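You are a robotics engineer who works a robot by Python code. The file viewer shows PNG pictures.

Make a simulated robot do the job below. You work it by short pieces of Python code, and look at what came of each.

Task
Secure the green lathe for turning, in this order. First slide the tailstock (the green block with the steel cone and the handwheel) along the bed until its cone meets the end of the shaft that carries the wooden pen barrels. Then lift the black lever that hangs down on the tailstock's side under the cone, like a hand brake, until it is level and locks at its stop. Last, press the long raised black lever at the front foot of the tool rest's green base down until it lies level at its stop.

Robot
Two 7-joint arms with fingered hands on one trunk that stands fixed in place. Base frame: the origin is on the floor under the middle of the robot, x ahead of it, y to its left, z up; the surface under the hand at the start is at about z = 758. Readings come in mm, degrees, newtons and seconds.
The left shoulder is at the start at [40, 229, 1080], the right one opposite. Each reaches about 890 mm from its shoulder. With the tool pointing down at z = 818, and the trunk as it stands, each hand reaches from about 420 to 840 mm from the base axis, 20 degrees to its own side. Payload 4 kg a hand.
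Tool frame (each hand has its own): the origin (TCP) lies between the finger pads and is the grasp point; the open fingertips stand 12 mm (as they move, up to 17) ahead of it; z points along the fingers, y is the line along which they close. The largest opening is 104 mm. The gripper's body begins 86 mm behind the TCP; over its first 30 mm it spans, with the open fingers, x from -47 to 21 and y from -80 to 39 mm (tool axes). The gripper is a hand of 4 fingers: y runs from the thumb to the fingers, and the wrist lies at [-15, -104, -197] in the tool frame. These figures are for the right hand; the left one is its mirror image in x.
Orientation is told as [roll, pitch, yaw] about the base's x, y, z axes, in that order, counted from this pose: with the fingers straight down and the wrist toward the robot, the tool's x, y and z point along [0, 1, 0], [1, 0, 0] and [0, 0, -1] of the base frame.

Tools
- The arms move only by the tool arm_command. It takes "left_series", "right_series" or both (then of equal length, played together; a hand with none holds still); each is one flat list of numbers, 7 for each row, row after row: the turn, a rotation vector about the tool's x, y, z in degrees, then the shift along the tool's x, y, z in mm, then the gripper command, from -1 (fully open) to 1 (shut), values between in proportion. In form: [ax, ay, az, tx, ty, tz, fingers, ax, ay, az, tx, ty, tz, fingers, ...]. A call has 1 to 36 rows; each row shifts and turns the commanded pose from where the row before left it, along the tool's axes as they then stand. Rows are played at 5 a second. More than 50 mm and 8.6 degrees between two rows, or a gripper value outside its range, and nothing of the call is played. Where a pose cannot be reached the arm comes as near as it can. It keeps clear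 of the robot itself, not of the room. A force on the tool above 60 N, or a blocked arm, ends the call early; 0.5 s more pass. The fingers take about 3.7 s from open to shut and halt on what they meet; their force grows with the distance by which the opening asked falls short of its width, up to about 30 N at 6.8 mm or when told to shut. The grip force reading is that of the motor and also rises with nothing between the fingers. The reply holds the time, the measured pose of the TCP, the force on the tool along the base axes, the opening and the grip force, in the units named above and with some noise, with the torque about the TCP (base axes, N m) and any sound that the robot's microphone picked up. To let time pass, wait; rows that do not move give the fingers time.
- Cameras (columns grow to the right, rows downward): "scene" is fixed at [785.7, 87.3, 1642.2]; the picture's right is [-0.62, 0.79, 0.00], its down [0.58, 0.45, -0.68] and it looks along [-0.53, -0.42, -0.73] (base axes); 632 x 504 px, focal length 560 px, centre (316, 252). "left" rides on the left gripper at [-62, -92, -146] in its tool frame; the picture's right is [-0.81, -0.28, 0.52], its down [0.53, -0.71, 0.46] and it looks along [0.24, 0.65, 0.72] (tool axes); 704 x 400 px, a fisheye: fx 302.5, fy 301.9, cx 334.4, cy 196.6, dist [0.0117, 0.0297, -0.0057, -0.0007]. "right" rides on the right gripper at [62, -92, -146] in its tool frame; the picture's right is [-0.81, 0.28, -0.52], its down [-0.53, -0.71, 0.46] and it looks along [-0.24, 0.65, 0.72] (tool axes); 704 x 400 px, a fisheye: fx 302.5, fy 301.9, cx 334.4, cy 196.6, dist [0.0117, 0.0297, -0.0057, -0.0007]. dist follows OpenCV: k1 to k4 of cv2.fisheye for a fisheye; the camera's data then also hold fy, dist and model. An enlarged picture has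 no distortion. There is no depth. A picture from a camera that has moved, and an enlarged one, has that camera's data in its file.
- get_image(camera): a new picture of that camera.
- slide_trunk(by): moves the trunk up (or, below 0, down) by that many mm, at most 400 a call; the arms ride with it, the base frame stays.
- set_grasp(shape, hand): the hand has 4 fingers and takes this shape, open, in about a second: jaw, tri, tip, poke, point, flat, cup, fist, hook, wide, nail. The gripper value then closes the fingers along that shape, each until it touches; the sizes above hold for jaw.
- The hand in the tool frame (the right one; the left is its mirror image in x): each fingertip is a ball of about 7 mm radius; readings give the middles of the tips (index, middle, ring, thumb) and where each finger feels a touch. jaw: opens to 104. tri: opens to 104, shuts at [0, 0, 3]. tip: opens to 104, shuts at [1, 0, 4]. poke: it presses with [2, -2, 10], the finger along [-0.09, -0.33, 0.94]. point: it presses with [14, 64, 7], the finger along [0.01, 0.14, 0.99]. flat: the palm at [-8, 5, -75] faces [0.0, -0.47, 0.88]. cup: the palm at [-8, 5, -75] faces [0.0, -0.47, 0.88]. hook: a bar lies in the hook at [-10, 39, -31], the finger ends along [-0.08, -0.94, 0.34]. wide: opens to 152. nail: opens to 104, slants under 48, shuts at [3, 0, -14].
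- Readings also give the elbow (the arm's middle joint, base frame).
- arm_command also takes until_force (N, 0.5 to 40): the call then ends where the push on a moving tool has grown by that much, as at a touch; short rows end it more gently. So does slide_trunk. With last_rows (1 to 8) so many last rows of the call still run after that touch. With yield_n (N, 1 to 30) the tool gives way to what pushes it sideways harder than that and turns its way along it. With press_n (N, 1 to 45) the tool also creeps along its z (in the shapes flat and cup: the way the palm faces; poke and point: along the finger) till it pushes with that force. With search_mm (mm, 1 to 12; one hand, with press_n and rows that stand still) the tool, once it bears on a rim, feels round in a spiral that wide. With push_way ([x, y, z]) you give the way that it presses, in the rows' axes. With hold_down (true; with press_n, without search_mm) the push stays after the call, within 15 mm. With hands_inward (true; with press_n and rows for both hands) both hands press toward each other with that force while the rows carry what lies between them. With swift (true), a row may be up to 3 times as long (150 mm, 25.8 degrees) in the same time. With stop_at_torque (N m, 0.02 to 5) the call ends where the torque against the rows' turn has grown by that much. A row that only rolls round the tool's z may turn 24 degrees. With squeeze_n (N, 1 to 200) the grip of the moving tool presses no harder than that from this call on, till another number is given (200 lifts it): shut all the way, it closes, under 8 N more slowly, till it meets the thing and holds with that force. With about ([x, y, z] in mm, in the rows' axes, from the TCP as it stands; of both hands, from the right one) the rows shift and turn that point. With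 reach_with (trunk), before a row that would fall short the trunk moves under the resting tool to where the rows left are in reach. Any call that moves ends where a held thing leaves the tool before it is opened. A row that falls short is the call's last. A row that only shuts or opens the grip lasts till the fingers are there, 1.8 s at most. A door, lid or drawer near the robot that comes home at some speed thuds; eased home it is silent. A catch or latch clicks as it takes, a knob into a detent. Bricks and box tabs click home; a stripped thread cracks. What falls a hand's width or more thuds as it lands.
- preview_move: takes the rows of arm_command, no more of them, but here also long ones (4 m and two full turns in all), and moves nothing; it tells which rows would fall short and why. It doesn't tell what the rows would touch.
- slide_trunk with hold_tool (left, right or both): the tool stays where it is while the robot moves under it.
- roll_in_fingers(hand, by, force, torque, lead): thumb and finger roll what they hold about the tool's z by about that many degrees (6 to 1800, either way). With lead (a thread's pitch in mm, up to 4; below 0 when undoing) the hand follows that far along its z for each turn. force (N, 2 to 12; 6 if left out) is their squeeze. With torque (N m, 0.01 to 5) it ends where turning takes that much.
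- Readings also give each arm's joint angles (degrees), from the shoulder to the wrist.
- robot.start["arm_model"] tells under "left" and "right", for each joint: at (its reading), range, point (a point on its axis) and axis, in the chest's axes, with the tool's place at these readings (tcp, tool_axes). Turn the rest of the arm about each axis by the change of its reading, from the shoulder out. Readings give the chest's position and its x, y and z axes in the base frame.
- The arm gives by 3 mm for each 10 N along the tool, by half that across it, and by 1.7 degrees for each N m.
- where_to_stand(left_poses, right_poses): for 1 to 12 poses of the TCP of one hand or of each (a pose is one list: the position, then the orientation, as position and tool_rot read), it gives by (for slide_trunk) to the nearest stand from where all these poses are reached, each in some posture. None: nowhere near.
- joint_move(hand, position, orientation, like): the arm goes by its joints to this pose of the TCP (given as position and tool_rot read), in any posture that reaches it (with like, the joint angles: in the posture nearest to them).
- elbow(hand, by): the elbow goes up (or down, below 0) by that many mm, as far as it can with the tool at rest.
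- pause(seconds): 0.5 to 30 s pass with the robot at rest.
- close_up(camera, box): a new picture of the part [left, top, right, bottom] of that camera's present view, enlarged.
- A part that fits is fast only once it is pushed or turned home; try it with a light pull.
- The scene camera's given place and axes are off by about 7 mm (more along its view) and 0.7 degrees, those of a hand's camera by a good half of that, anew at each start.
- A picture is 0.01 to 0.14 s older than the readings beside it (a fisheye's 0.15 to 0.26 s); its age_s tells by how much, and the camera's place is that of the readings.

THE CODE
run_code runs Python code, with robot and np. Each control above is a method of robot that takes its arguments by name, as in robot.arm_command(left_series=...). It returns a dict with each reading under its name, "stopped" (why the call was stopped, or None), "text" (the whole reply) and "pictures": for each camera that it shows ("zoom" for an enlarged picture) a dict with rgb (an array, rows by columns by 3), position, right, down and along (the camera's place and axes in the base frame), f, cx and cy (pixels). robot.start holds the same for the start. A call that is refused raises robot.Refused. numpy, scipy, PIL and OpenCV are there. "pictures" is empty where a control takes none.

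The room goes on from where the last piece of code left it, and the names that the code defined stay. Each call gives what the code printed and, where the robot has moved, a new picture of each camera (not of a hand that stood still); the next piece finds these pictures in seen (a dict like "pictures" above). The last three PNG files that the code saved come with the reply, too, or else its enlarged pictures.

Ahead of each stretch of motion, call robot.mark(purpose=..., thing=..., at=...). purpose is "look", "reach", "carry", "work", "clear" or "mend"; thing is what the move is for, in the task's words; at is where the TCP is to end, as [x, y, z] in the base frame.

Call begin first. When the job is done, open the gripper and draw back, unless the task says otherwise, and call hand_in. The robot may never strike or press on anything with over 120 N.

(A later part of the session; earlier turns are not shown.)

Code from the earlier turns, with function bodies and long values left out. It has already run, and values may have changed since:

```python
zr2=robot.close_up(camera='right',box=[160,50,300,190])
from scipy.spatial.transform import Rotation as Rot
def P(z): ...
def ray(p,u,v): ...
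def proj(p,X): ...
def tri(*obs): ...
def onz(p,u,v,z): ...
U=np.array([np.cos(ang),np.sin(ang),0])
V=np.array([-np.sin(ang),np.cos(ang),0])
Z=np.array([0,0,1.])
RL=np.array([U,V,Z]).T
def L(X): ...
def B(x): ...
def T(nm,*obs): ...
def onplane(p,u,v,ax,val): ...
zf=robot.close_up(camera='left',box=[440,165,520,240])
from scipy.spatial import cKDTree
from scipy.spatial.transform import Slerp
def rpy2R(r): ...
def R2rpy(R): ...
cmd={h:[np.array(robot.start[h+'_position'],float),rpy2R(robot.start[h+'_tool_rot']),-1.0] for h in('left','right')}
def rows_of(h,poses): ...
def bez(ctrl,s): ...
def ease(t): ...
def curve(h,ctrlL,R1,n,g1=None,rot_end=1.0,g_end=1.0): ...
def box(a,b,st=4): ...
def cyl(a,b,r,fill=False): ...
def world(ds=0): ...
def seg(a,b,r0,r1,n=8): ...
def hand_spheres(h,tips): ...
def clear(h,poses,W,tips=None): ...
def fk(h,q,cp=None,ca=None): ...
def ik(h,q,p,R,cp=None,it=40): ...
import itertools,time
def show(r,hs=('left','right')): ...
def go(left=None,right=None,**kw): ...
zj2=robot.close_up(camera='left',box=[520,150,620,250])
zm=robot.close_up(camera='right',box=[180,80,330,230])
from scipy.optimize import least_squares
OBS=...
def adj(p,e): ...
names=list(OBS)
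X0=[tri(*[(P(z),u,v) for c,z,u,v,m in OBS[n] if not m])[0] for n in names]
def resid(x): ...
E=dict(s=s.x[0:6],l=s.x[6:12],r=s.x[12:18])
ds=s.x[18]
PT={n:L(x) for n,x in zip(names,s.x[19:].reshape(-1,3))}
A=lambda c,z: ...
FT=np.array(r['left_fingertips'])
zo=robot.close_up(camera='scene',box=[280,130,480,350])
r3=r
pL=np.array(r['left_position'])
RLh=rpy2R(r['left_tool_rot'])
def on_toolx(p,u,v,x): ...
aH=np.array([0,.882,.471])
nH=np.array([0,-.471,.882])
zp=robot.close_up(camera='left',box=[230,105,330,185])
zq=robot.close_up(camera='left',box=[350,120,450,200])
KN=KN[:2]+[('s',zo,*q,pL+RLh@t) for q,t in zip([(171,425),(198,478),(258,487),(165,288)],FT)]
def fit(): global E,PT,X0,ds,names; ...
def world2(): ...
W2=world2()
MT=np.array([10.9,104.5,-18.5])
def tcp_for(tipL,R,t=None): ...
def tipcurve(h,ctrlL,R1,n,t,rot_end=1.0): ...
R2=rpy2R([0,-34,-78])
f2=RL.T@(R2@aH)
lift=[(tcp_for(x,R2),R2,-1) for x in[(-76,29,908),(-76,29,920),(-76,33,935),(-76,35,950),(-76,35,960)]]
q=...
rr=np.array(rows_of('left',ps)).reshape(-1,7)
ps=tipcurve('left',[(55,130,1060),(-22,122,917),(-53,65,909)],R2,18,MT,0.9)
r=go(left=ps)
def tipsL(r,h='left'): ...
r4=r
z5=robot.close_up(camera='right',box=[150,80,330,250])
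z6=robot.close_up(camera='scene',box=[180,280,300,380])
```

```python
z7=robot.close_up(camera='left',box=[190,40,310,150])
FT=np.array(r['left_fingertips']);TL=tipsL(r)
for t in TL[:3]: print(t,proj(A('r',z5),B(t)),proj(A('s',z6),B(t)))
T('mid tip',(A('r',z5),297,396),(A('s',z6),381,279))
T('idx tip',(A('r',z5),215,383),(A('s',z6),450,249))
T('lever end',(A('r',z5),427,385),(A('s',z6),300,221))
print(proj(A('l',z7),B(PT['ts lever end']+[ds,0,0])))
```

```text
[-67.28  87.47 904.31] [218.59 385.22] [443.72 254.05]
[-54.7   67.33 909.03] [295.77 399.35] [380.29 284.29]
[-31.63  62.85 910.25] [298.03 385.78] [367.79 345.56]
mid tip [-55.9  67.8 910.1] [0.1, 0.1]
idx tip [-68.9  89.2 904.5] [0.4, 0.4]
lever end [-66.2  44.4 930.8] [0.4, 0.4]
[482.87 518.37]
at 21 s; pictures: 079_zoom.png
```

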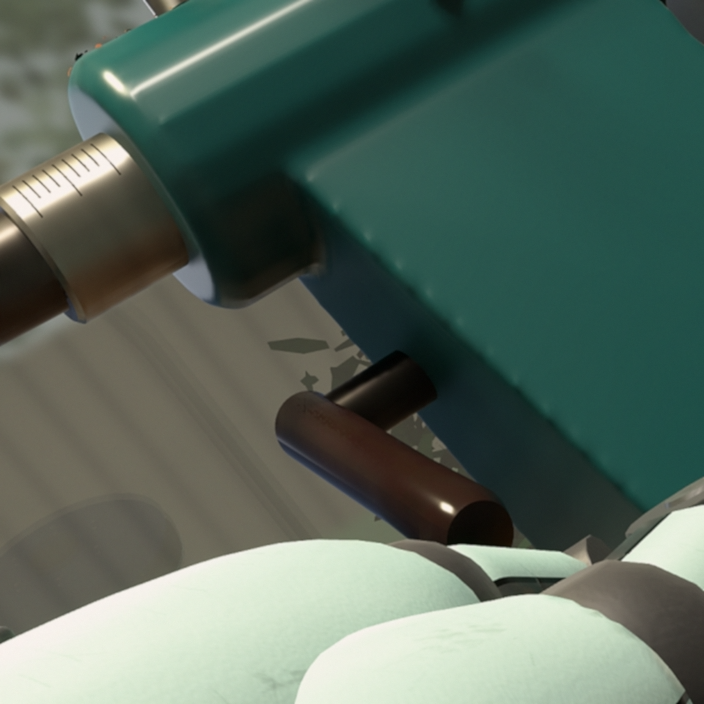

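```python
for vv in(-6,0,6): print('shaft',onplane(A('l',z7),415,375,1,vv),onplane(A('l',z7),357,412,1,vv))
T('lever top end',(A('l',z7),306,420),(A('l',zj2),387,166))
T('lever end',(A('l',z7),480,530),(A('l',zj2),344,393),(A('r',z5),427,385),(A('s',z6),300,221))
T('shaft root',(A('l',z7),420,373),(A('l',zj2),520,196))
print(onplane(A('s',z6),300,221,0,-66),onplane(A('s',z6),155,174,0,-66))
```

```text
shaft [-88.5  -6.  968.2] [-73.8  -6.  968.2]
shaft [-86.5   0.  966.9] [-72.2   0.  967. ]
shaft [-84.5   6.  965.7] [-70.5   6.  965.8]
lever top end [-65.3 -10.  973. ] [0.1, 0.1]
lever end [-65.5  43.1 931.5] [0.8, 2.4, 0.8, 1.7]
shaft root [-90.4  -5.4 967.9] [0.9, 0.9]
[-66.   44.8 930.7] [-66.    4.6 961.2]
at 21 s; pictures: none, as the robot has not moved
```

```python
MT=FT[1].copy()
cur=L(cmd['left'][0]+cmd['left'][1]@MT);print(cur)
ins=[bez([cur,(-70,30,907),(-72,27,913)],ease(i/5)) for i in range(1,6)]
ps=[(tcp_for(x,R2),R2,-1) for x in ins]
print(clear('left',ps,W2,FT))
r=go(left=ps);print(tipsL(r),r.get('left_touch'))
if r['stopped'] is None and np.linalg.norm(r['left_contact_force'])<4:
    zs_=[917,921,925,929,933,937,941,944,947,949.5,952,954,956,958]
    vv=np.interp(zs_,[919,928,937,945,953],[27,31.5,34.5,36,36])
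    ps=[(tcp_for((-72,v,z),R2),R2,-1) for v,z in zip(vv,zs_)]
    robot.mark(purpose='work',thing='black lever on the tailstock',at=[float(x) for x in ps[-1][0]])
    r=go(left=ps,until_force=20);print(r['text']);print(tipsL(r))
z5=robot.close_up(camera='right',box=[150,80,330,250])
z6=robot.close_up(camera='scene',box=[180,280,300,380])
```

```text
[-53.99  64.95 909.39]
[((4.2, 4), 'tslever'), ((11.1, 2), 'ts_base'), ((13.0, 4), 'ts_body'), ((16.4, 3), 'clamp'), ((36.9, 2), 'bed'), ((40.2, 3), 'banjo'), ((51.5, 3), 'blever'), ((78.3, 4), 'rest')]
t 22.7 stopped None
left L [-38.25  96.8  839.8 ] cmd [-38.6   96.97 838.84] rot [0.2, -33.8, -77.9] F(L) [ 0.21  0.07 -0.5 ] w 0.3 ff 0.0
right L [-195.87   15.84  918.6 ] cmd [-195.8    15.63  918.7 ] rot [-0.3, -51.1, 22.9] F(L) [-9.33 -0.85  1.4 ] w 3.5 ff 0.0
[[-84.31  46.73 908.96]
 [-71.71  26.61 913.72]
 [-48.64  22.18 915.02]
 [-82.99 101.6  909.28]] None
t 26.0 stopped None
left L [-38.4  107.27 884.6 ] cmd [-38.6  105.97 883.84] rot [0.1, -33.8, -78.0] F(L) [-0.49 -0.35 -0.6 ] w 95.9 ff 0.0
right L [-195.87   15.84  918.6 ] cmd [-195.8    15.63  918.7 ] rot [-0.3, -51.1, 22.9] F(L) [-10.18  -0.99   1.6 ] w 3.5 ff 0.1
clock: 26.0
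left_position: [435.6, -259.2, 884.6]
left_tool_rot: [0.1, -33.8, -78.0]
left_contact_force: [-0.1, -0.6, -0.6]
left_wrist_torque: [-0.01, -0.02, -0.01]
left_width: 95.9
left_finger_force: 0.0
left_shape: flat
left_fingertips: [[-11.5, 95.6, -23.8], [9.1, 105.9, -20.8], [31.9, 98.6, -24.4], [-40.0, 55.5, -46.6]]
left_joint angles: [89.6, 7.7, -103.4, 101.0, 19.8, -16.5, 70.9]
left_elbow: [381.8, 246.0, 1066.4]
right_position: [388.9, -435.2, 918.6]
right_tool_rot: [-0.3, -51.1, 22.9]
right_contact_force: [-6.5, -7.9, 1.6]
right_wrist_torque: [0.02, -0.01, 0.05]
right_width: 3.5
right_finger_force: 0.1
right_shape: jaw
right_fingertips: [[6.3, 8.0, 3.7], [-11.7, 8.6, 3.8], [-27.5, 8.9, 0.7], [-0.1, -9.8, 2.7]]
right_touch: [[10.1, 9.1, 11.8], -, -, -]
right_joint angles: [132.2, 138.1, -126.1, 126.5, 126.2, -31.4, -60.9]
right_elbow: [-124.9, -477.2, 905.3]
left joints allow a turn about the tool's z of: [310.0, -130.0]
trunk travel left (down, up): [-285.0, 222.0]
chest position: [13.1, -1.3, 1077.6]
chest axes: [[0.9999, 0.0, -0.0122], [0.0, 1.0, 0.0009], [0.0122, -0.0009, 0.9999]]
heard: click
[[-84.14  58.02 957.54]
 [-72.42  38.24 960.81]
 [-48.89  32.61 959.77]
 [-83.03 112.13 954.14]]
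at 26 s; pictures: scene, left, 082_zoom.png, 083_zoom.png
```

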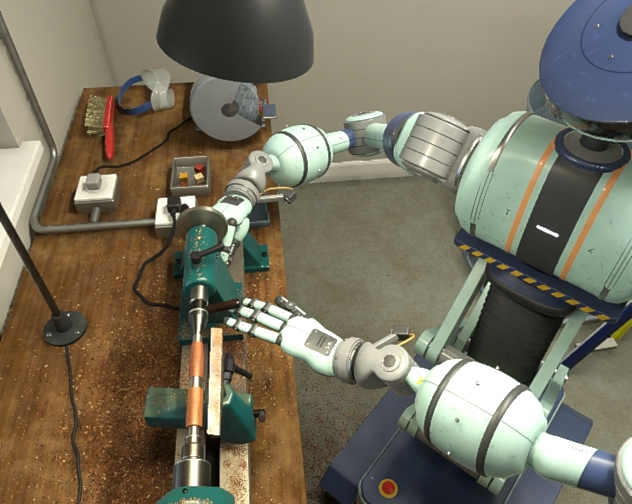

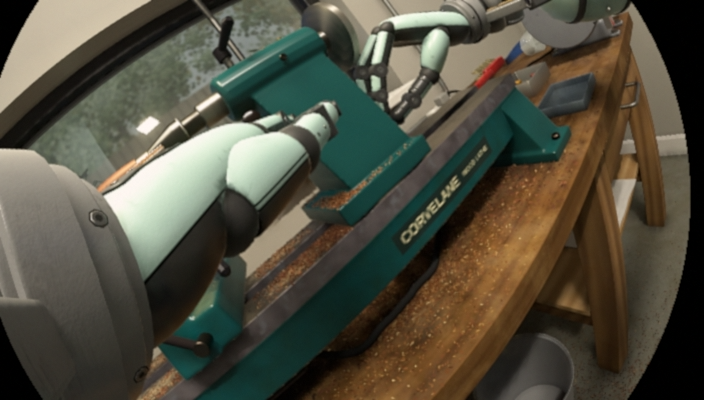

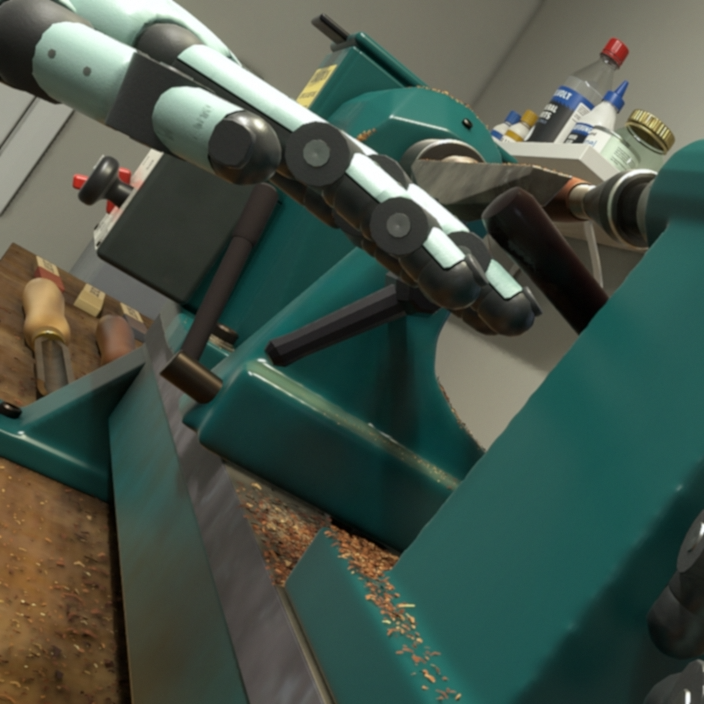

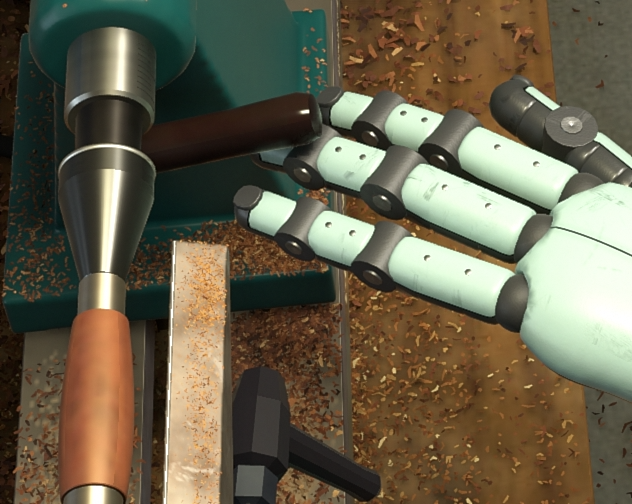

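```python
e=T('lever end',(A('r',z5),498,201),(A('s',z6),318,116))
a=onplane(A('r',z5),498,201,0,-65.5);b=onplane(A('r',z5),594,316,0,-65.5)
c=onplane(A('s',z6),318,116,0,-65.5);d=onplane(A('s',z6),156,149,0,-65.5)
print(a,b,c,d,np.degrees(np.arctan2(a[2]-b[2],a[1]-b[1])),np.degrees(np.arctan2(c[2]-d[2],c[1]-d[1])))
print(np.degrees(np.arctan2(e[2]-967.5,e[1]+3)),np.hypot(e[2]-967.5,e[1]+3))
z8=robot.close_up(camera='right',box=[250,110,320,180])
z7=robot.close_up(camera='left',box=[170,50,310,160])
```

```text
lever end [-65.3  55.6 983.2] [0.2, 0.2]
[-65.5  55.6 983.2] [-65.5  13.7 974.1] [-65.5  55.8 982.7] [-65.5   6.8 973.9] 12.253419035311573 10.181320006514515
14.98629632924519 60.71433786245459
at 26 s; pictures: 085_zoom.png, 086_zoom.png
```

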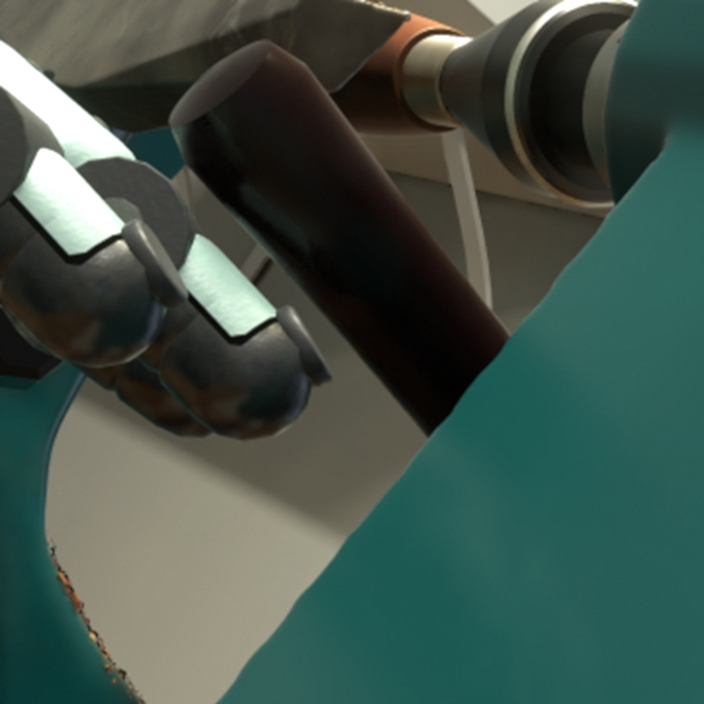

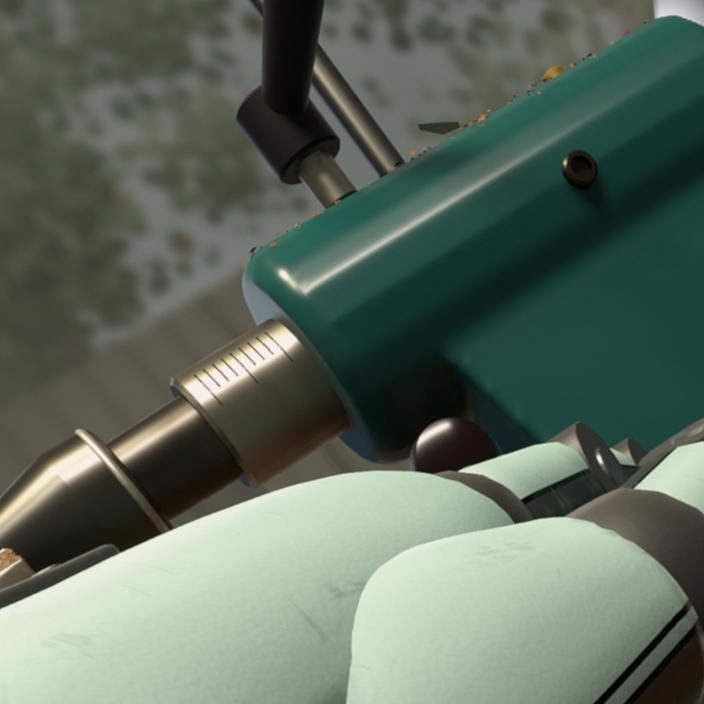

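```python
zs_=[960,962,964,965.5,967,968.5,970,971.5,973,974.5]
ps=[(tcp_for((-72,35.5,z),R2),R2,-1) for z in zs_]
robot.mark(purpose='work',thing='black lever on the tailstock',at=[float(x) for x in ps[4][0]])
r=go(left=ps,until_force=6);print(r['text']);print(tipsL(r))
z8b=robot.close_up(camera='right',box=[250,110,320,180])
z6=robot.close_up(camera='scene',box=[180,280,300,380])
```

```text
t 28.5 stopped stopped in row 10 (left hand): the force on the tool changed by as much as was asked; the commanded pose now lies on the row's line, as far along as the tool got
left L [-38.61 107.06 892.9 ] cmd [-38.61 107.06 892.9 ] rot [0.1, -33.2, -78.1] F(L) [-0.    2.26 -4.6 ] w 95.9 ff 0.0
right L [-195.87   17.11  919.3 ] cmd [-195.8    15.63  918.7 ] rot [-0.2, -50.9, 22.9] F(L) [-7.57  2.33 -0.1 ] w 3.4 ff 0.0
clock: 28.5
left_position: [435.6, -259.5, 892.9]
left_tool_rot: [0.1, -33.2, -78.1]
left_contact_force: [-1.6, 1.6, -4.6]
left_wrist_torque: [0.14, 0.04, 0.0]
left_width: 95.9
left_finger_force: 0.0
left_shape: flat
left_fingertips: [[-11.5, 95.6, -23.8], [9.4, 104.7, -16.2], [31.9, 98.6, -24.4], [-40.0, 55.5, -46.6]]
left_touch: [-, [10.9, 96.6, -34.5], -, -]
left_joint angles: [92.9, 7.1, -105.1, 101.3, 19.1, -16.0, 74.8]
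left_elbow: [384.3, 242.6, 1086.4]
right_position: [388.0, -434.3, 919.3]
right_tool_rot: [-0.2, -50.9, 22.9]
right_contact_force: [-7.0, -3.7, -0.1]
right_wrist_torque: [0.0, 0.01, 0.07]
right_width: 3.4
right_finger_force: 0.0
right_shape: jaw
right_fingertips: [[6.3, 9.7, 5.0], [-11.7, 8.6, 3.8], [-27.5, 8.9, 0.7], [-0.1, -9.8, 2.7]]
right_touch: [[10.5, 10.0, 11.9], -, -, -]
right_joint angles: [132.1, 138.2, -125.9, 126.4, 126.2, -31.6, -60.9]
right_elbow: [-130.5, -476.5, 908.4]
left joints allow a turn about the tool's z of: [310.0, -140.0]
trunk travel left (down, up): [-284.0, 223.0]
chest position: [13.6, -0.9, 1077.8]
chest axes: [[0.9999, 0.0, -0.0128], [0.0, 1.0, 0.0008], [0.0128, -0.0008, 0.9999]]
stopped in row 10 (left hand): the force on the tool changed by as much as was asked; the commanded pose now lies on the row's line, as far along as the tool got
[[-84.85  57.25 965.15]
 [-73.75  35.98 963.8 ]
 [-49.66  31.76 967.35]
 [-83.63 111.38 962.22]]
at 28 s; pictures: scene, left, 088_zoom.png, 089_zoom.png
```

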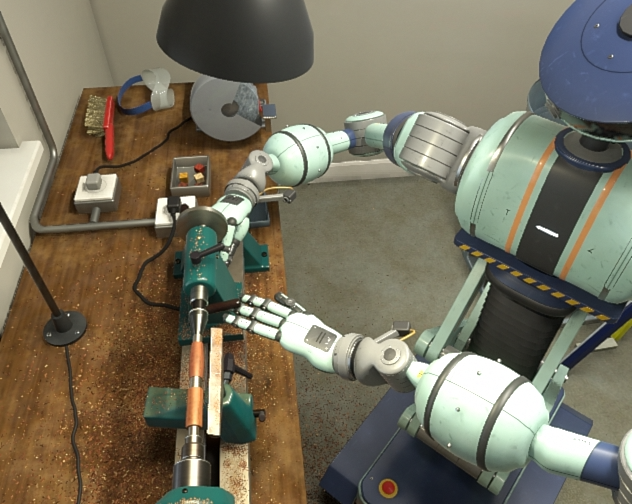

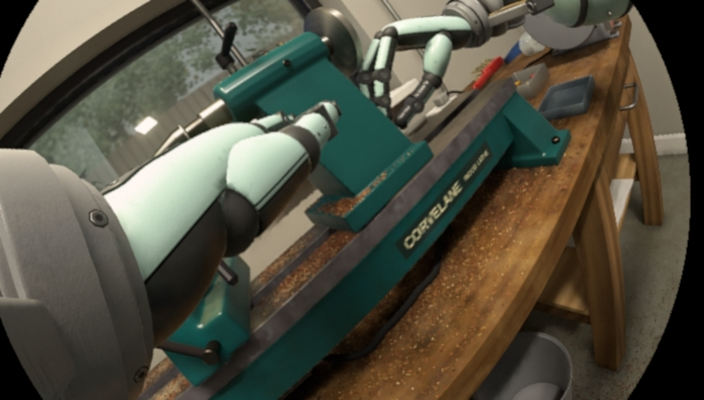

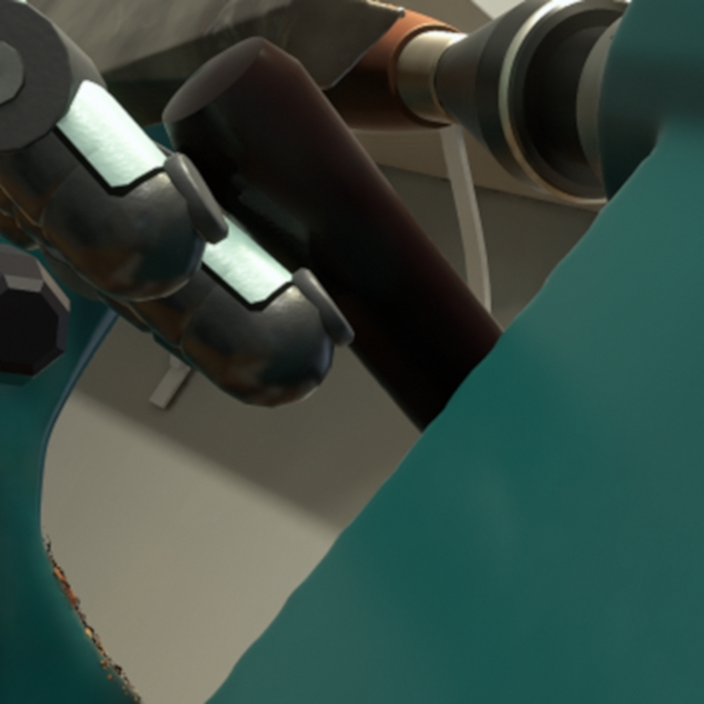

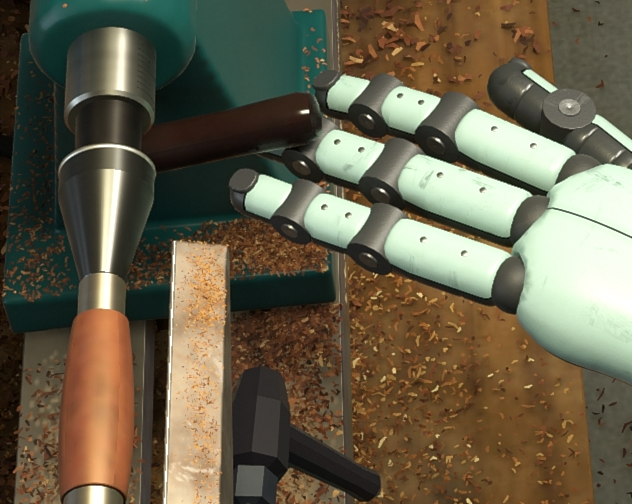

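```python
print('banjo outline',[onplane(A('r',zm),*q,0,uu) for q in[(100,402),(200,315),(295,237)] for uu in(65,90)])
print('rod at hub',onplane(A('r',zm),58,392,0,68),'rod end',onplane(A('r',zm),153,183,0,111))
T('rod at hub',(A('r',zm),56,396),(A('l',zf),368,545),(A('r',zr2),189,400))
bj=np.vstack([box((38,-95,863),(100,63,901))]+[box((55,10,z),(100,63-(z-900)*.3,z+.1)) for z in np.arange(900,970,3)])
W2['banjo']=cKDTree(bj);W2['blever']=cKDTree(cyl((67,77,886),(111,79,960),4.5));W2['tslever']=cKDTree(cyl((-65.5,-12,969),(-65.5,56,983),7.5))
HUB=np.array([67,78.5,886.]);FT=np.array(r4['left_fingertips'])
fd=np.cos(np.radians(14))*aH+np.sin(np.radians(14))*nH
CP=FT[2]-13*fd
def R3(th): return Rot.from_rotvec(V*np.radians(3-th/2.6)).as_matrix()@rpy2R([0,-24,-68])
def Cpt(th,off=12.3,rho=73):
    t=np.radians(th);return HUB+[rho*np.cos(t)-off*np.sin(t),0,rho*np.sin(t)+off*np.cos(t)]
def pose3(th): return (tcp_for(Cpt(th),R3(th),CP),R3(th),-1)
print(L(cmd['left'][0]+cmd['left'][1]@CP),Cpt(68))
n=20
pl_=tipcurve('left',[(-22,80,945),(20,100,965),Cpt(68)],R3(68),14,CP)
pl_+= [pl_[-1]]*(n-len(pl_))
print('L',clear('left',pl_[1:],W2,FT));print([clear('left',[p],{'t':W2['tslever']},FT)[0][0][0] for p in pl_[:6]])
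arc=[pose3(t) for t in np.arange(64,-13,-4)]
print('arc',clear('left',arc,W2,FT))
Rb=rpy2R([0,-25,12])
pr_=curve('right',[(-262,45,925),(-270,105,1000),(-240,125,1085)],Rb,n)
pr_=[(p,R,float(np.clip(.95-(i-3)*.125,-1,.95))) for i,(p,R,g) in enumerate(pr_)]
print('R',clear('right',pr_[2:],W2))
print(robot.preview_move(left_series=rows_of('left',pl_),right_series=rows_of('right',pr_))['text'])
print(robot.preview_move(left_series=rows_of('left',pl_[:14]+arc))['text'])
```

```text
banjo outline [array([ 65. ,  63.6, 896.7]), array([ 90. ,  58.8, 893.9]), array([ 65. ,  54.3, 933.5]), array([ 90. ,  48.9, 933. ]), array([ 65. ,  44.4, 968.7]), array([ 90. ,  38.4, 970.5])]
rod at hub [ 68.   73.6 893. ] rod end [111.   77.6 960.1]
rod at hub [ 68.1  74.9 891.4] [1.4, 0.4, 1.1]
[-42.66  42.53 969.36] [ 82.94  78.5  958.29]
L [((7.6, 0), 'tslever'), ((9.4, 12), 'banjo'), ((10.2, 12), 'blever'), ((15.9, 9), 'clamp'), ((27.2, 0), 'ts_body'), ((46.0, 0), 'rest'), ((49.6, 0), 'barrel'), ((55.2, 0), 'quill')]
[2.4, 7.6, 13.0, 19.4, 26.3, 34.8]
arc [((-7.0, 4), 'blever'), ((2.4, 11), 'banjo'), ((15.7, 19), 'bed'), ((25.9, 0), 'clamp'), ((52.3, 0), 'rest'), ((59.1, 19), 'head'), ((81.2, 0), 'shaft'), ((81.7, 19), 'ctl')]
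R [((15.7, 0), 'ts_body'), ((25.3, 0), 'crank'), ((29.1, 0), 'ts_base'), ((34.1, 0), 'wheel'), ((45.0, 0), 'bed'), ((61.0, 0), 'barrel'), ((99.2, 17), 'qlever'), ((131.4, 0), 'tray')]
right hand would fall short: row 15 (row 15: joint 4 at its end (1 is at the shoulder); short by 8.0 mm and 1.0 degrees; another posture of the arm reaches the last pose; with reach_with the robot looks for a place from which the rows are in reach)
left fingertips at the last pose, as now bent (base frame): [[508.0, -214.0, 938.0], [532.0, -216.0, 941.0], [547.0, -202.0, 954.0], [463.0, -183.0, 938.0]]
right fingertips at the last pose, as now bent (base frame): [[289.0, -379.0, 1084.0], [292.0, -395.0, 1085.0], [294.0, -411.0, 1089.0], [273.0, -388.0, 1079.0]]
every row is in reach
left fingertips at the last pose, as now bent (base frame): [[545.0, -178.0, 885.0], [569.0, -180.0, 880.0], [586.0, -164.0, 880.0], [501.0, -146.0, 890.0]]
at 28 s; pictures: scene
```

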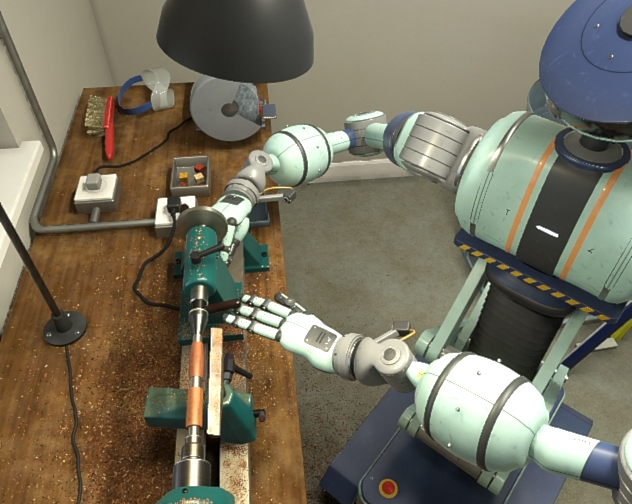

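```python
for yaw,rho,back in itertools.product((-68,-78),(73,77),(10,13)):
    CP=FT[2]-back*fd
    R3=lambda th: Rot.from_rotvec(V*np.radians(3-th/2.6)).as_matrix()@rpy2R([0,-24,yaw])
    arc=[(tcp_for(Cpt(t,rho=rho),R3(t),CP),R3(t),-1) for t in np.arange(68,-13,-4)]
    print(yaw,rho,back,clear('left',arc,{k:W2[k] for k in('banjo','bed','ctl')},FT))
CP=FT[2]-11*fd
R3=lambda th: Rot.from_rotvec(V*np.radians(3-th/2.6)).as_matrix()@rpy2R([0,-24,-72])
def pose3(th): return (tcp_for(Cpt(th,rho=76),R3(th),CP),R3(th),-1)
pl_=tipcurve('left',[(-22,80,945),(20,100,965),Cpt(68,rho=76)],R3(68),14,CP)
pl_+= [pl_[-1]]*(n-len(pl_))
print('L',clear('left',pl_[1:],W2,FT),clear('left',[pose3(t) for t in np.arange(68,-13,-4)],W2,FT))
Rb=rpy2R([0,-28,20])
pr_=curve('right',[(-268,42,925),(-285,90,1000),(-265,100,1085)],Rb,n)
pr_=[(p,R,float(np.clip(.95-(i-2)*.125,-1,.95))) for i,(p,R,g) in enumerate(pr_)]
print('R',clear('right',pr_[2:],W2),clear('right',pr_[-1:],W2))
print(robot.preview_move(left_series=rows_of('left',pl_),right_series=rows_of('right',pr_))['text'])
```

```text
-68 73 10 [((5.4, 12), 'banjo'), ((17.9, 20), 'bed'), ((81.8, 20), 'ctl')]
-68 73 13 [((2.4, 12), 'banjo'), ((15.7, 20), 'bed'), ((81.7, 20), 'ctl')]
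-68 77 10 [((7.3, 11), 'banjo'), ((17.3, 20), 'bed'), ((78.4, 20), 'ctl')]
-68 77 13 [((4.3, 11), 'banjo'), ((15.1, 20), 'bed'), ((78.2, 20), 'ctl')]
-78 73 10 [((8.7, 15), 'banjo'), ((18.5, 20), 'bed'), ((57.9, 20), 'ctl')]
-78 73 13 [((5.7, 14), 'banjo'), ((16.5, 20), 'bed'), ((57.8, 20), 'ctl')]
-78 77 10 [((11.1, 12), 'banjo'), ((18.0, 20), 'bed'), ((54.8, 20), 'ctl')]
-78 77 13 [((8.1, 12), 'banjo'), ((15.9, 20), 'bed'), ((54.7, 20), 'ctl')]
L [((7.6, 0), 'tslever'), ((10.8, 18), 'blever'), ((14.0, 12), 'banjo'), ((19.9, 8), 'clamp'), ((27.7, 0), 'ts_body'), ((45.9, 0), 'rest'), ((49.9, 0), 'barrel'), ((55.4, 0), 'quill')] [((-7.3, 4), 'blever'), ((7.3, 12), 'banjo'), ((17.1, 20), 'bed'), ((26.6, 0), 'clamp'), ((49.9, 0), 'rest'), ((55.9, 20), 'head'), ((70.1, 20), 'ctl'), ((79.3, 0), 'shaft')]
R [((17.7, 0), 'ts_body'), ((24.8, 0), 'crank'), ((30.5, 0), 'ts_base'), ((35.6, 0), 'wheel'), ((45.0, 0), 'bed'), ((62.4, 0), 'barrel'), ((110.9, 16), 'qlever'), ((130.3, 0), 'tray')] [((64.3, 0), 'wheel'), ((90.2, 0), 'barrel'), ((107.2, 0), 'crank'), ((111.5, 0), 'qlever'), ((118.4, 0), 'ts_body'), ((166.0, 0), 'quill'), ((183.0, 0), 'tslever'), ((197.6, 0), 'bed')]
every row is in reach
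left fingertips at the last pose, as now bent (base frame): [[507.0, -209.0, 942.0], [531.0, -212.0, 945.0], [546.0, -200.0, 958.0], [464.0, -176.0, 943.0]]
right fingertips at the last pose, as now bent (base frame): [[288.0, -413.0, 1085.0], [293.0, -429.0, 1086.0], [297.0, -445.0, 1089.0], [274.0, -424.0, 1078.0]]
at 28 s; pictures: scene
```

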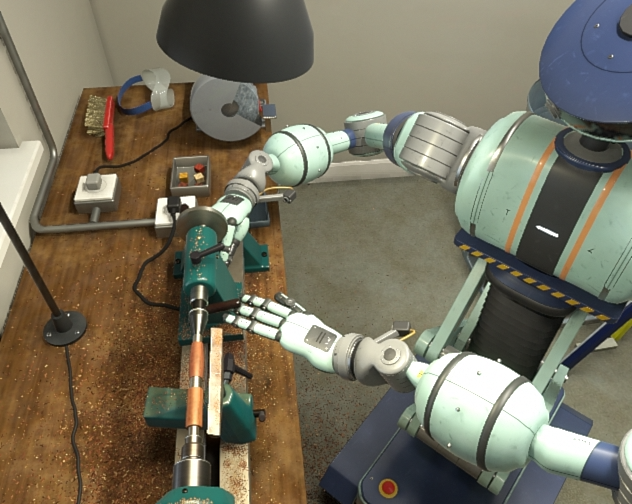

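```python
pl_=tipcurve('left',[(-22,80,945),(20,100,965),Cpt(68,rho=76)],R3(68),n,CP)
robot.mark(purpose='reach',thing="long raised black lever at the tool rest's base",at=[float(x) for x in pl_[-1][0]])
r=go(left=pl_,right=pr_);print(r['text']);print(tipsL(r));r5=r
z9=robot.close_up(camera='scene',box=[200,350,320,460])
print('right px of lever',proj(r['pictures']['right'],B((100,78,930))) if 'right' in r['pictures'] else None)
```

```text
t 33.6 stopped None
left L [112.22 155.63 901.4 ] cmd [112.9  155.08 901.83] rot [21.0, -13.0, -78.4] F(L) [ 0.   -0.14  0.1 ] w 95.9 ff 0.1
right L [-263.19   99.7  1083.9 ] cmd [-265.  100. 1085.] rot [-0.7, -28.0, 20.3] F(L) [ 0.92 -0.49 -0.2 ] w 102.9 ff 0.0
clock: 33.6
left_position: [507.9, -118.5, 901.4]
left_tool_rot: [21.0, -13.0, -78.4]
left_contact_force: [0.1, -0.1, 0.1]
left_wrist_torque: [0.01, 0.0, -0.01]
left_width: 95.9
left_finger_force: 0.1
left_shape: flat
left_fingertips: [[-11.5, 95.6, -23.8], [9.6, 106.1, -19.7], [31.9, 98.6, -24.4], [-40.0, 55.5, -46.6]]
left_joint angles: [121.1, 11.0, -126.2, 110.2, 32.8, -19.9, 68.8]
left_elbow: [342.1, 270.0, 1241.0]
right_position: [282.0, -423.5, 1083.9]
right_tool_rot: [-0.7, -28.0, 20.3]
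right_contact_force: [1.0, 0.3, -0.2]
right_wrist_torque: [-0.02, 0.0, -0.02]
right_width: 102.9
right_finger_force: 0.0
right_shape: jaw
right_fingertips: [[5.5, 58.5, 3.0], [-11.5, 59.2, 3.9], [-28.1, 59.9, 0.1], [-0.6, -60.0, 1.5]]
right_joint angles: [98.2, 134.2, -62.8, 135.5, 127.7, -53.1, -17.3]
right_elbow: [-182.1, -497.2, 1060.8]
left joints allow a turn about the tool's z of: [110.0, -150.0]
right joints allow a turn about the tool's z of: [30.0, -120.0]
trunk travel left (down, up): [-284.0, 223.0]
chest position: [14.5, 0.2, 1077.0]
chest axes: [[0.9999, 0.0, -0.0132], [0.0, 1.0, 0.0001], [0.0132, -0.0001, 0.9999]]
[[ 47.1   91.87 940.54]
 [ 59.6   72.38 946.54]
 [ 81.13  70.27 956.91]
 [ 40.94 145.72 942.31]]
right px of lever None
at 34 s; pictures: scene, right, left, 097_zoom.png
```

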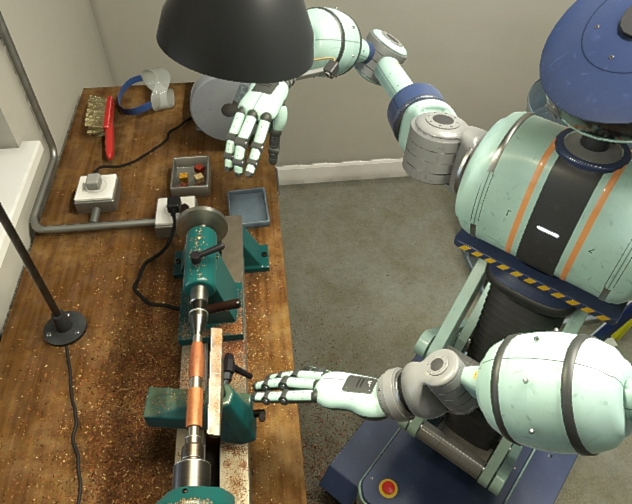

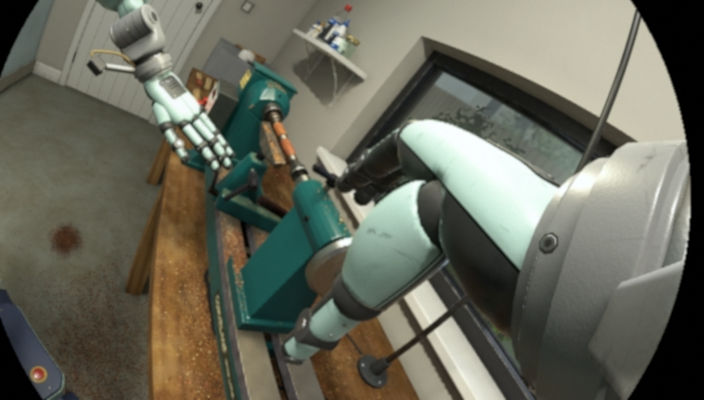

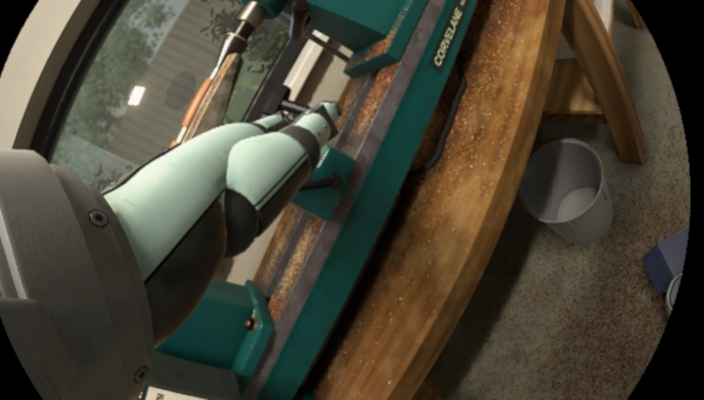

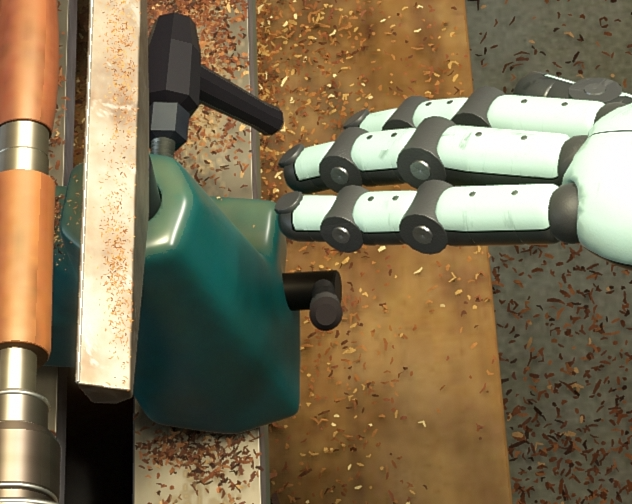

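```python
HUB[1]=77.0
ths=list(np.arange(64.5,12,-3.4))+[10,7.5,5,3,1,-1,-3,-5]
arc=[pose3(t) for t in ths];print(len(arc),clear('left',arc,W2,FT))
t=robot.preview_move(left_series=rows_of('left',arc))['text'];print(t)
if t.startswith('every'):
    robot.mark(purpose='work',thing="long raised black lever at the tool rest's base",at=[float(x) for x in pose3(0)[0]])
    r=go(left=arc,until_force=20);print(r['text']);print(tipsL(r))
    z9=robot.close_up(camera='scene',box=[200,380,320,490])
    z10=robot.close_up(camera='right',box=[160,125,260,225])
```

```text
24 [((-7.0, 3), 'blever'), ((5.9, 12), 'banjo'), ((23.9, 23), 'bed'), ((26.2, 0), 'clamp'), ((49.9, 0), 'rest'), ((55.3, 23), 'head'), ((70.1, 23), 'ctl'), ((79.0, 0), 'shaft')]
every row is in reach
left fingertips at the last pose, as now bent (base frame): [[546.0, -173.0, 892.0], [570.0, -176.0, 891.0], [589.0, -161.0, 889.0], [505.0, -138.0, 896.0]]
t 38.9 stopped None
left L [139.09 152.81 829.9 ] cmd [141.34 153.58 825.78] rot [-4.4, -27.8, -70.5] F(L) [-0.85 -0.57  9.6 ] w 95.9 ff 0.1
right L [-263.26  100.34 1085.7 ] cmd [-265.  100. 1085.] rot [-0.6, -28.1, 20.1] F(L) [ 0.71 -0.42 -1.2 ] w 102.9 ff 0.1
clock: 38.9
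left_position: [528.9, -101.5, 829.9]
left_tool_rot: [-4.4, -27.8, -70.5]
left_contact_force: [-0.2, -1.0, 9.6]
left_wrist_torque: [-0.48, -0.55, -0.1]
left_width: 95.9
left_finger_force: 0.1
left_shape: flat
left_fingertips: [[-11.5, 95.6, -23.8], [10.5, 107.6, -21.6], [31.8, 103.1, -30.6], [-40.0, 55.5, -46.6]]
left_touch: [-, [11.0, 101.7, -21.2], [33.2, 91.1, -33.9], -]
left_joint angles: [95.9, 23.6, -117.9, 97.1, 30.0, 2.5, 65.1]
left_elbow: [364.9, 340.9, 1097.2]
right_position: [281.5, -423.1, 1085.7]
right_tool_rot: [-0.6, -28.1, 20.1]
right_contact_force: [0.8, 0.2, -1.2]
right_wrist_torque: [0.02, 0.02, 0.01]
right_width: 102.9
right_finger_force: 0.1
right_shape: jaw
right_fingertips: [[5.5, 58.5, 3.0], [-11.5, 59.2, 3.9], [-28.1, 59.9, 0.1], [-0.6, -60.0, 1.5]]
right_joint angles: [98.2, 134.2, -62.8, 135.5, 127.7, -53.1, -17.4]
right_elbow: [-182.1, -497.2, 1060.8]
left joints allow a turn about the tool's z of: [300.0, -180.0]
trunk travel left (down, up): [-284.0, 223.0]
chest position: [12.9, 0.6, 1077.8]
chest axes: [[0.9999, 0.0, -0.0122], [0.0, 1.0, 0.0], [0.0122, 0.0, 0.9999]]
heard: click
[[ 98.92  90.99 896.26]
 [113.22  70.4  898.42]
 [136.2   67.65 902.81]
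 [ 95.13 144.98 899.6 ]]
at 39 s; pictures: scene, left, 101_zoom.png, 102_zoom.png
```

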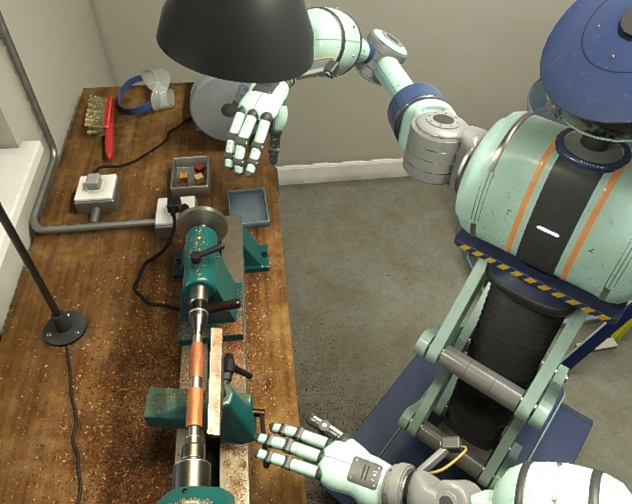

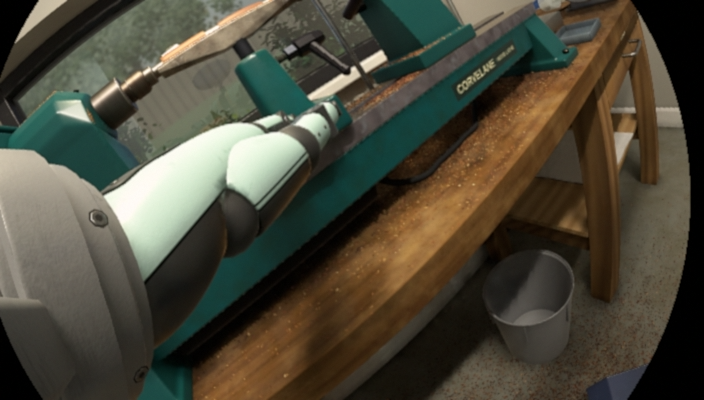

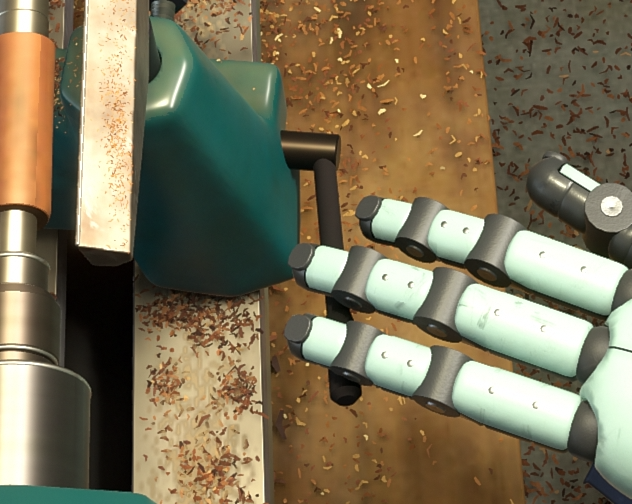

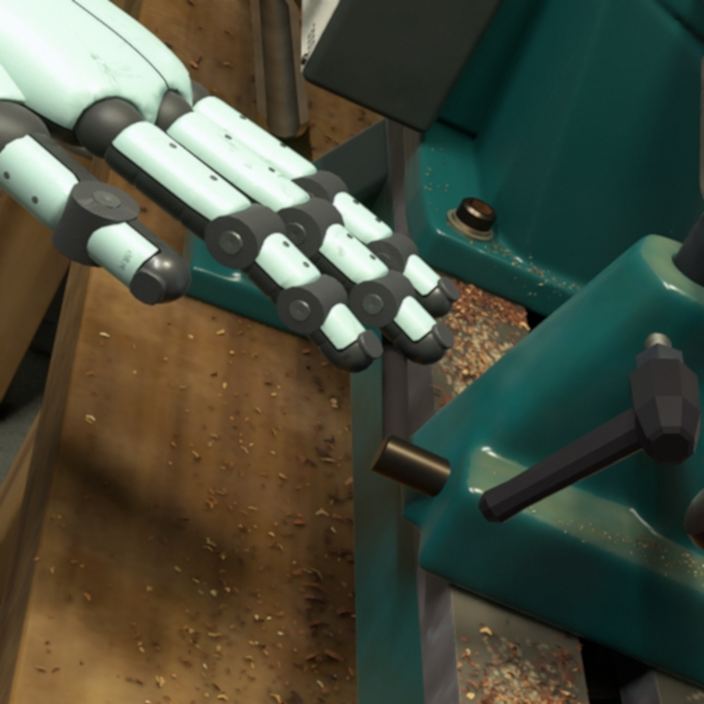

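```python
for th in(8,4,2,0,-2,-4):
    t=np.radians(th);X=B((67+86*np.cos(t),80,886+86*np.sin(t)));print(th,proj(A('s',z9),X))
print('hub',proj(A('s',z9),B(PT['b hub'])))
for t in r['left_touch']:
    if not isinstance(t,str) and t is not None and len(t)==3: print('touch',L(np.array(r['left_position'])+rpy2R(r['left_tool_rot'])@np.array(t)))
for t in ([11.0,101.7,-21.2],[33.2,91.1,-33.9]): print('touch',L(np.array(r['left_position'])+rpy2R(r['left_tool_rot'])@np.array(t)))
def plane(p,a,b):
    o,d1=ray(p,*a);o,d2=ray(p,*b);n=np.cross(d1,d2);return n/np.linalg.norm(n)
z11=robot.close_up(camera='scene',box=[240,400,310,480])
```

```text
8 [352.29 401.42]
4 [353.79 411.62]
2 [354.51 416.16]
0 [355.21 420.34]
-2 [355.89 424.15]
-4 [356.54 427.58]
hub [336.77 153.22]
touch [115.8   74.73 895.28]
touch [142.9   77.86 900.03]
touch [115.8   74.73 895.28]
touch [142.9   77.86 900.03]
at 39 s; pictures: 104_zoom.png
```

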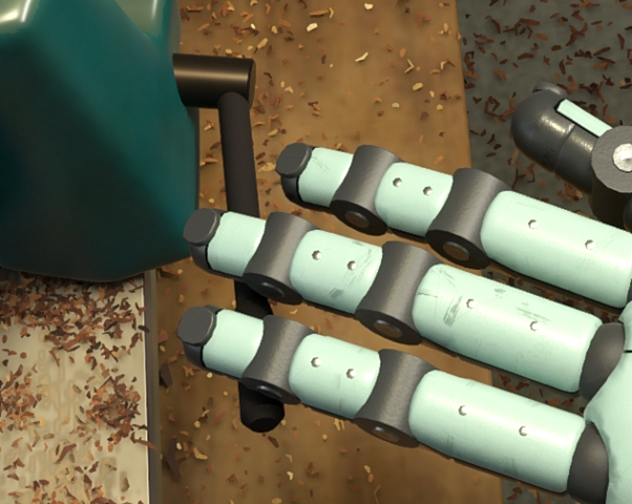

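```python
p0,R0,_=cmd['left']
ps=[(p0-Z*1.8*i,R0,-1) for i in range(1,7)]
r=go(left=ps,until_force=9);print(r['text']);print(tipsL(r))
z12=robot.close_up(camera='scene',box=[240,400,310,480])
```

```text
t 40.7 stopped stopped in row 6 (left hand): the force on the tool changed by as much as was asked; the commanded pose now lies on the row's line, as far along as the tool got
left L [138.45 147.36 836.8 ] cmd [138.45 147.36 836.8 ] rot [-2.7, -30.3, -72.0] F(L) [-1.98 -3.82  9.9 ] w 95.9 ff 0.0
right L [-262.83  100.34 1085.2 ] cmd [-265.  100. 1085.] rot [-0.5, -28.0, 20.3] F(L) [0.07 0.49 0.6 ] w 102.9 ff 0.0
clock: 40.7
left_position: [532.3, -105.8, 836.8]
left_tool_rot: [-2.7, -30.3, -72.0]
left_contact_force: [1.3, -4.1, 9.9]
left_wrist_torque: [-0.31, -0.42, -0.13]
left_width: 95.9
left_finger_force: 0.0
left_shape: flat
left_fingertips: [[-11.5, 95.6, -23.8], [11.1, 102.5, -15.5], [34.0, 94.6, -20.7], [-40.0, 55.5, -46.6]]
left_touch: [-, -, [34.1, 88.4, -23.8], -]
left_joint angles: [93.8, 24.8, -115.1, 97.2, 28.5, 2.6, 62.8]
left_elbow: [366.3, 350.4, 1087.0]
right_position: [281.8, -422.8, 1085.2]
right_tool_rot: [-0.5, -28.0, 20.3]
right_contact_force: [-0.3, 0.4, 0.6]
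right_wrist_torque: [-0.01, 0.02, -0.03]
right_width: 102.9
right_finger_force: 0.0
right_shape: jaw
right_fingertips: [[5.5, 58.5, 3.0], [-11.5, 59.2, 3.9], [-28.1, 59.9, 0.1], [-0.6, -60.0, 1.5]]
right_joint angles: [98.2, 134.2, -62.9, 135.5, 127.6, -53.0, -17.3]
right_elbow: [-182.1, -497.2, 1060.8]
left joints allow a turn about the tool's z of: [300.0, -180.0]
trunk travel left (down, up): [-283.0, 224.0]
chest position: [13.0, 0.4, 1077.7]
chest axes: [[0.9999, 0.0, -0.0123], [0.0, 1.0, 0.0003], [0.0123, -0.0003, 0.9999]]
stopped in row 6 (left hand): the force on the tool changed by as much as was asked; the commanded pose now lies on the row's line, as far along as the tool got
[[ 97.31  89.45 906.03]
 [112.23  69.87 901.43]
 [136.87  67.3  901.  ]
 [ 94.15 143.58 906.62]]
at 41 s; pictures: scene, left, 106_zoom.png
```

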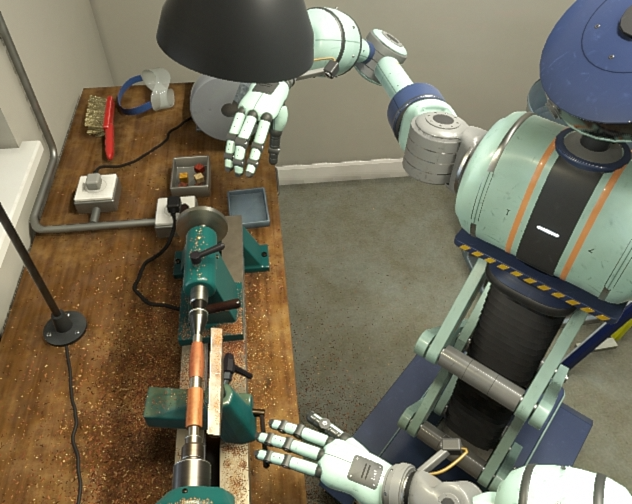

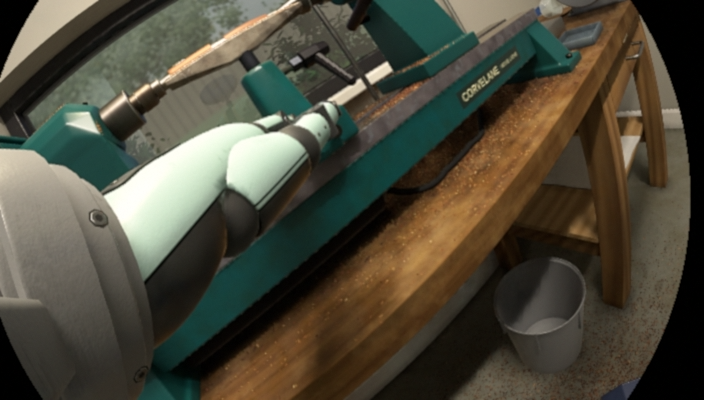

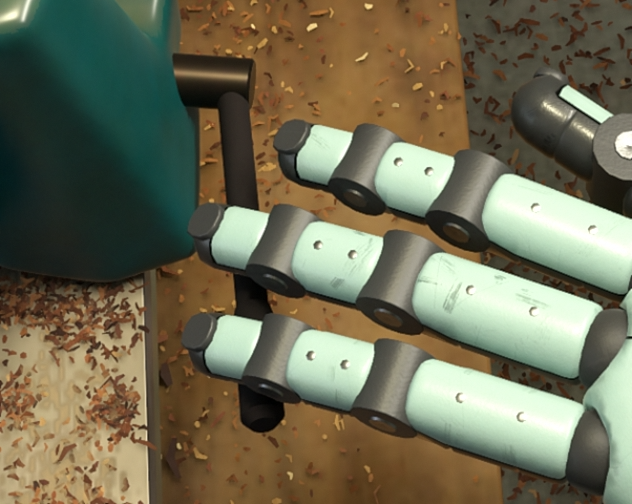

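```python
Re=rpy2R([0,-20,-60])
ps=tipcurve('left',[(142,82,960),(135,130,1020),(125,165,1050)],Re,11,CP)
print(clear('left',ps[1:],{k:v for k,v in W2.items() if k!='blever'},FT))
t=robot.preview_move(left_series=rows_of('left',ps))['text'];print(t)
if t.startswith('every'):
    robot.mark(purpose='clear',thing="long raised black lever at the tool rest's base",at=[float(x) for x in ps[-1][0]])
    r=go(left=ps);print(r['text']);print(tipsL(r))
    z13=robot.close_up(camera='scene',box=[240,400,310,480])
    z14=robot.close_up(camera='scene',box=[180,280,300,380])
```

```text
[((13.9, 0), 'banjo'), ((59.0, 3), 'rest'), ((60.6, 0), 'head'), ((60.8, 0), 'bed'), ((61.0, 1), 'clamp'), ((77.6, 0), 'ctl'), ((88.5, 3), 'shaft'), ((128.1, 3), 'quill')]
every row is in reach
left fingertips at the last pose, as now bent (base frame): [[480.0, -131.0, 1039.0], [505.0, -127.0, 1033.0], [520.0, -108.0, 1035.0], [433.0, -107.0, 1048.0]]
t 43.4 stopped None
left L [117.87 243.6  986.  ] cmd [113.37 244.85 989.21] rot [-0.4, -18.7, -59.5] F(L) [-0.07  1.06 -0.4 ] w 95.9 ff 0.1
right L [-262.48   99.14 1084.6 ] cmd [-265.  100. 1085.] rot [-0.5, -28.0, 20.3] F(L) [-0.42 -0.42 -0.2 ] w 102.9 ff 0.0
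clock: 43.4
left_position: [449.7, -52.3, 986.0]
left_tool_rot: [-0.4, -18.7, -59.5]
left_contact_force: [-0.8, 0.7, -0.4]
left_wrist_torque: [-0.02, 0.03, 0.01]
left_width: 95.9
left_finger_force: 0.1
left_shape: flat
left_fingertips: [[-11.5, 95.6, -23.8], [11.5, 106.0, -18.5], [32.1, 98.3, -23.8], [-40.0, 55.5, -46.6]]
left_joint angles: [133.7, 27.8, -125.4, 125.3, 50.3, -16.7, 76.9]
left_elbow: [282.8, 366.7, 1284.0]
right_position: [282.9, -423.4, 1084.6]
right_tool_rot: [-0.5, -28.0, 20.3]
right_contact_force: [0.0, -0.6, -0.2]
right_wrist_torque: [0.0, -0.02, -0.01]
right_width: 102.9
right_finger_force: 0.0
right_shape: jaw
right_fingertips: [[5.5, 58.5, 3.0], [-11.5, 59.2, 3.9], [-28.1, 59.9, 0.1], [-0.6, -60.0, 1.5]]
right_joint angles: [98.2, 134.2, -62.9, 135.5, 127.6, -53.0, -17.3]
right_elbow: [-182.1, -497.2, 1060.8]
left joints allow a turn about the tool's z of: [360.0, -180.0]
trunk travel left (down, up): [-283.0, 224.0]
chest position: [13.6, -0.7, 1077.3]
chest axes: [[0.9999, 0.0, -0.0131], [0.0, 1.0, -0.0001], [0.0131, 0.0001, 0.9999]]
[[  86.15  166.18 1039.27]
 [ 105.47  149.2  1037.43]
 [ 127.69  152.69 1039.85]
 [  70.07  217.19 1048.2 ]]
at 43 s; pictures: scene, left, 110_zoom.png, 111_zoom.png
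```

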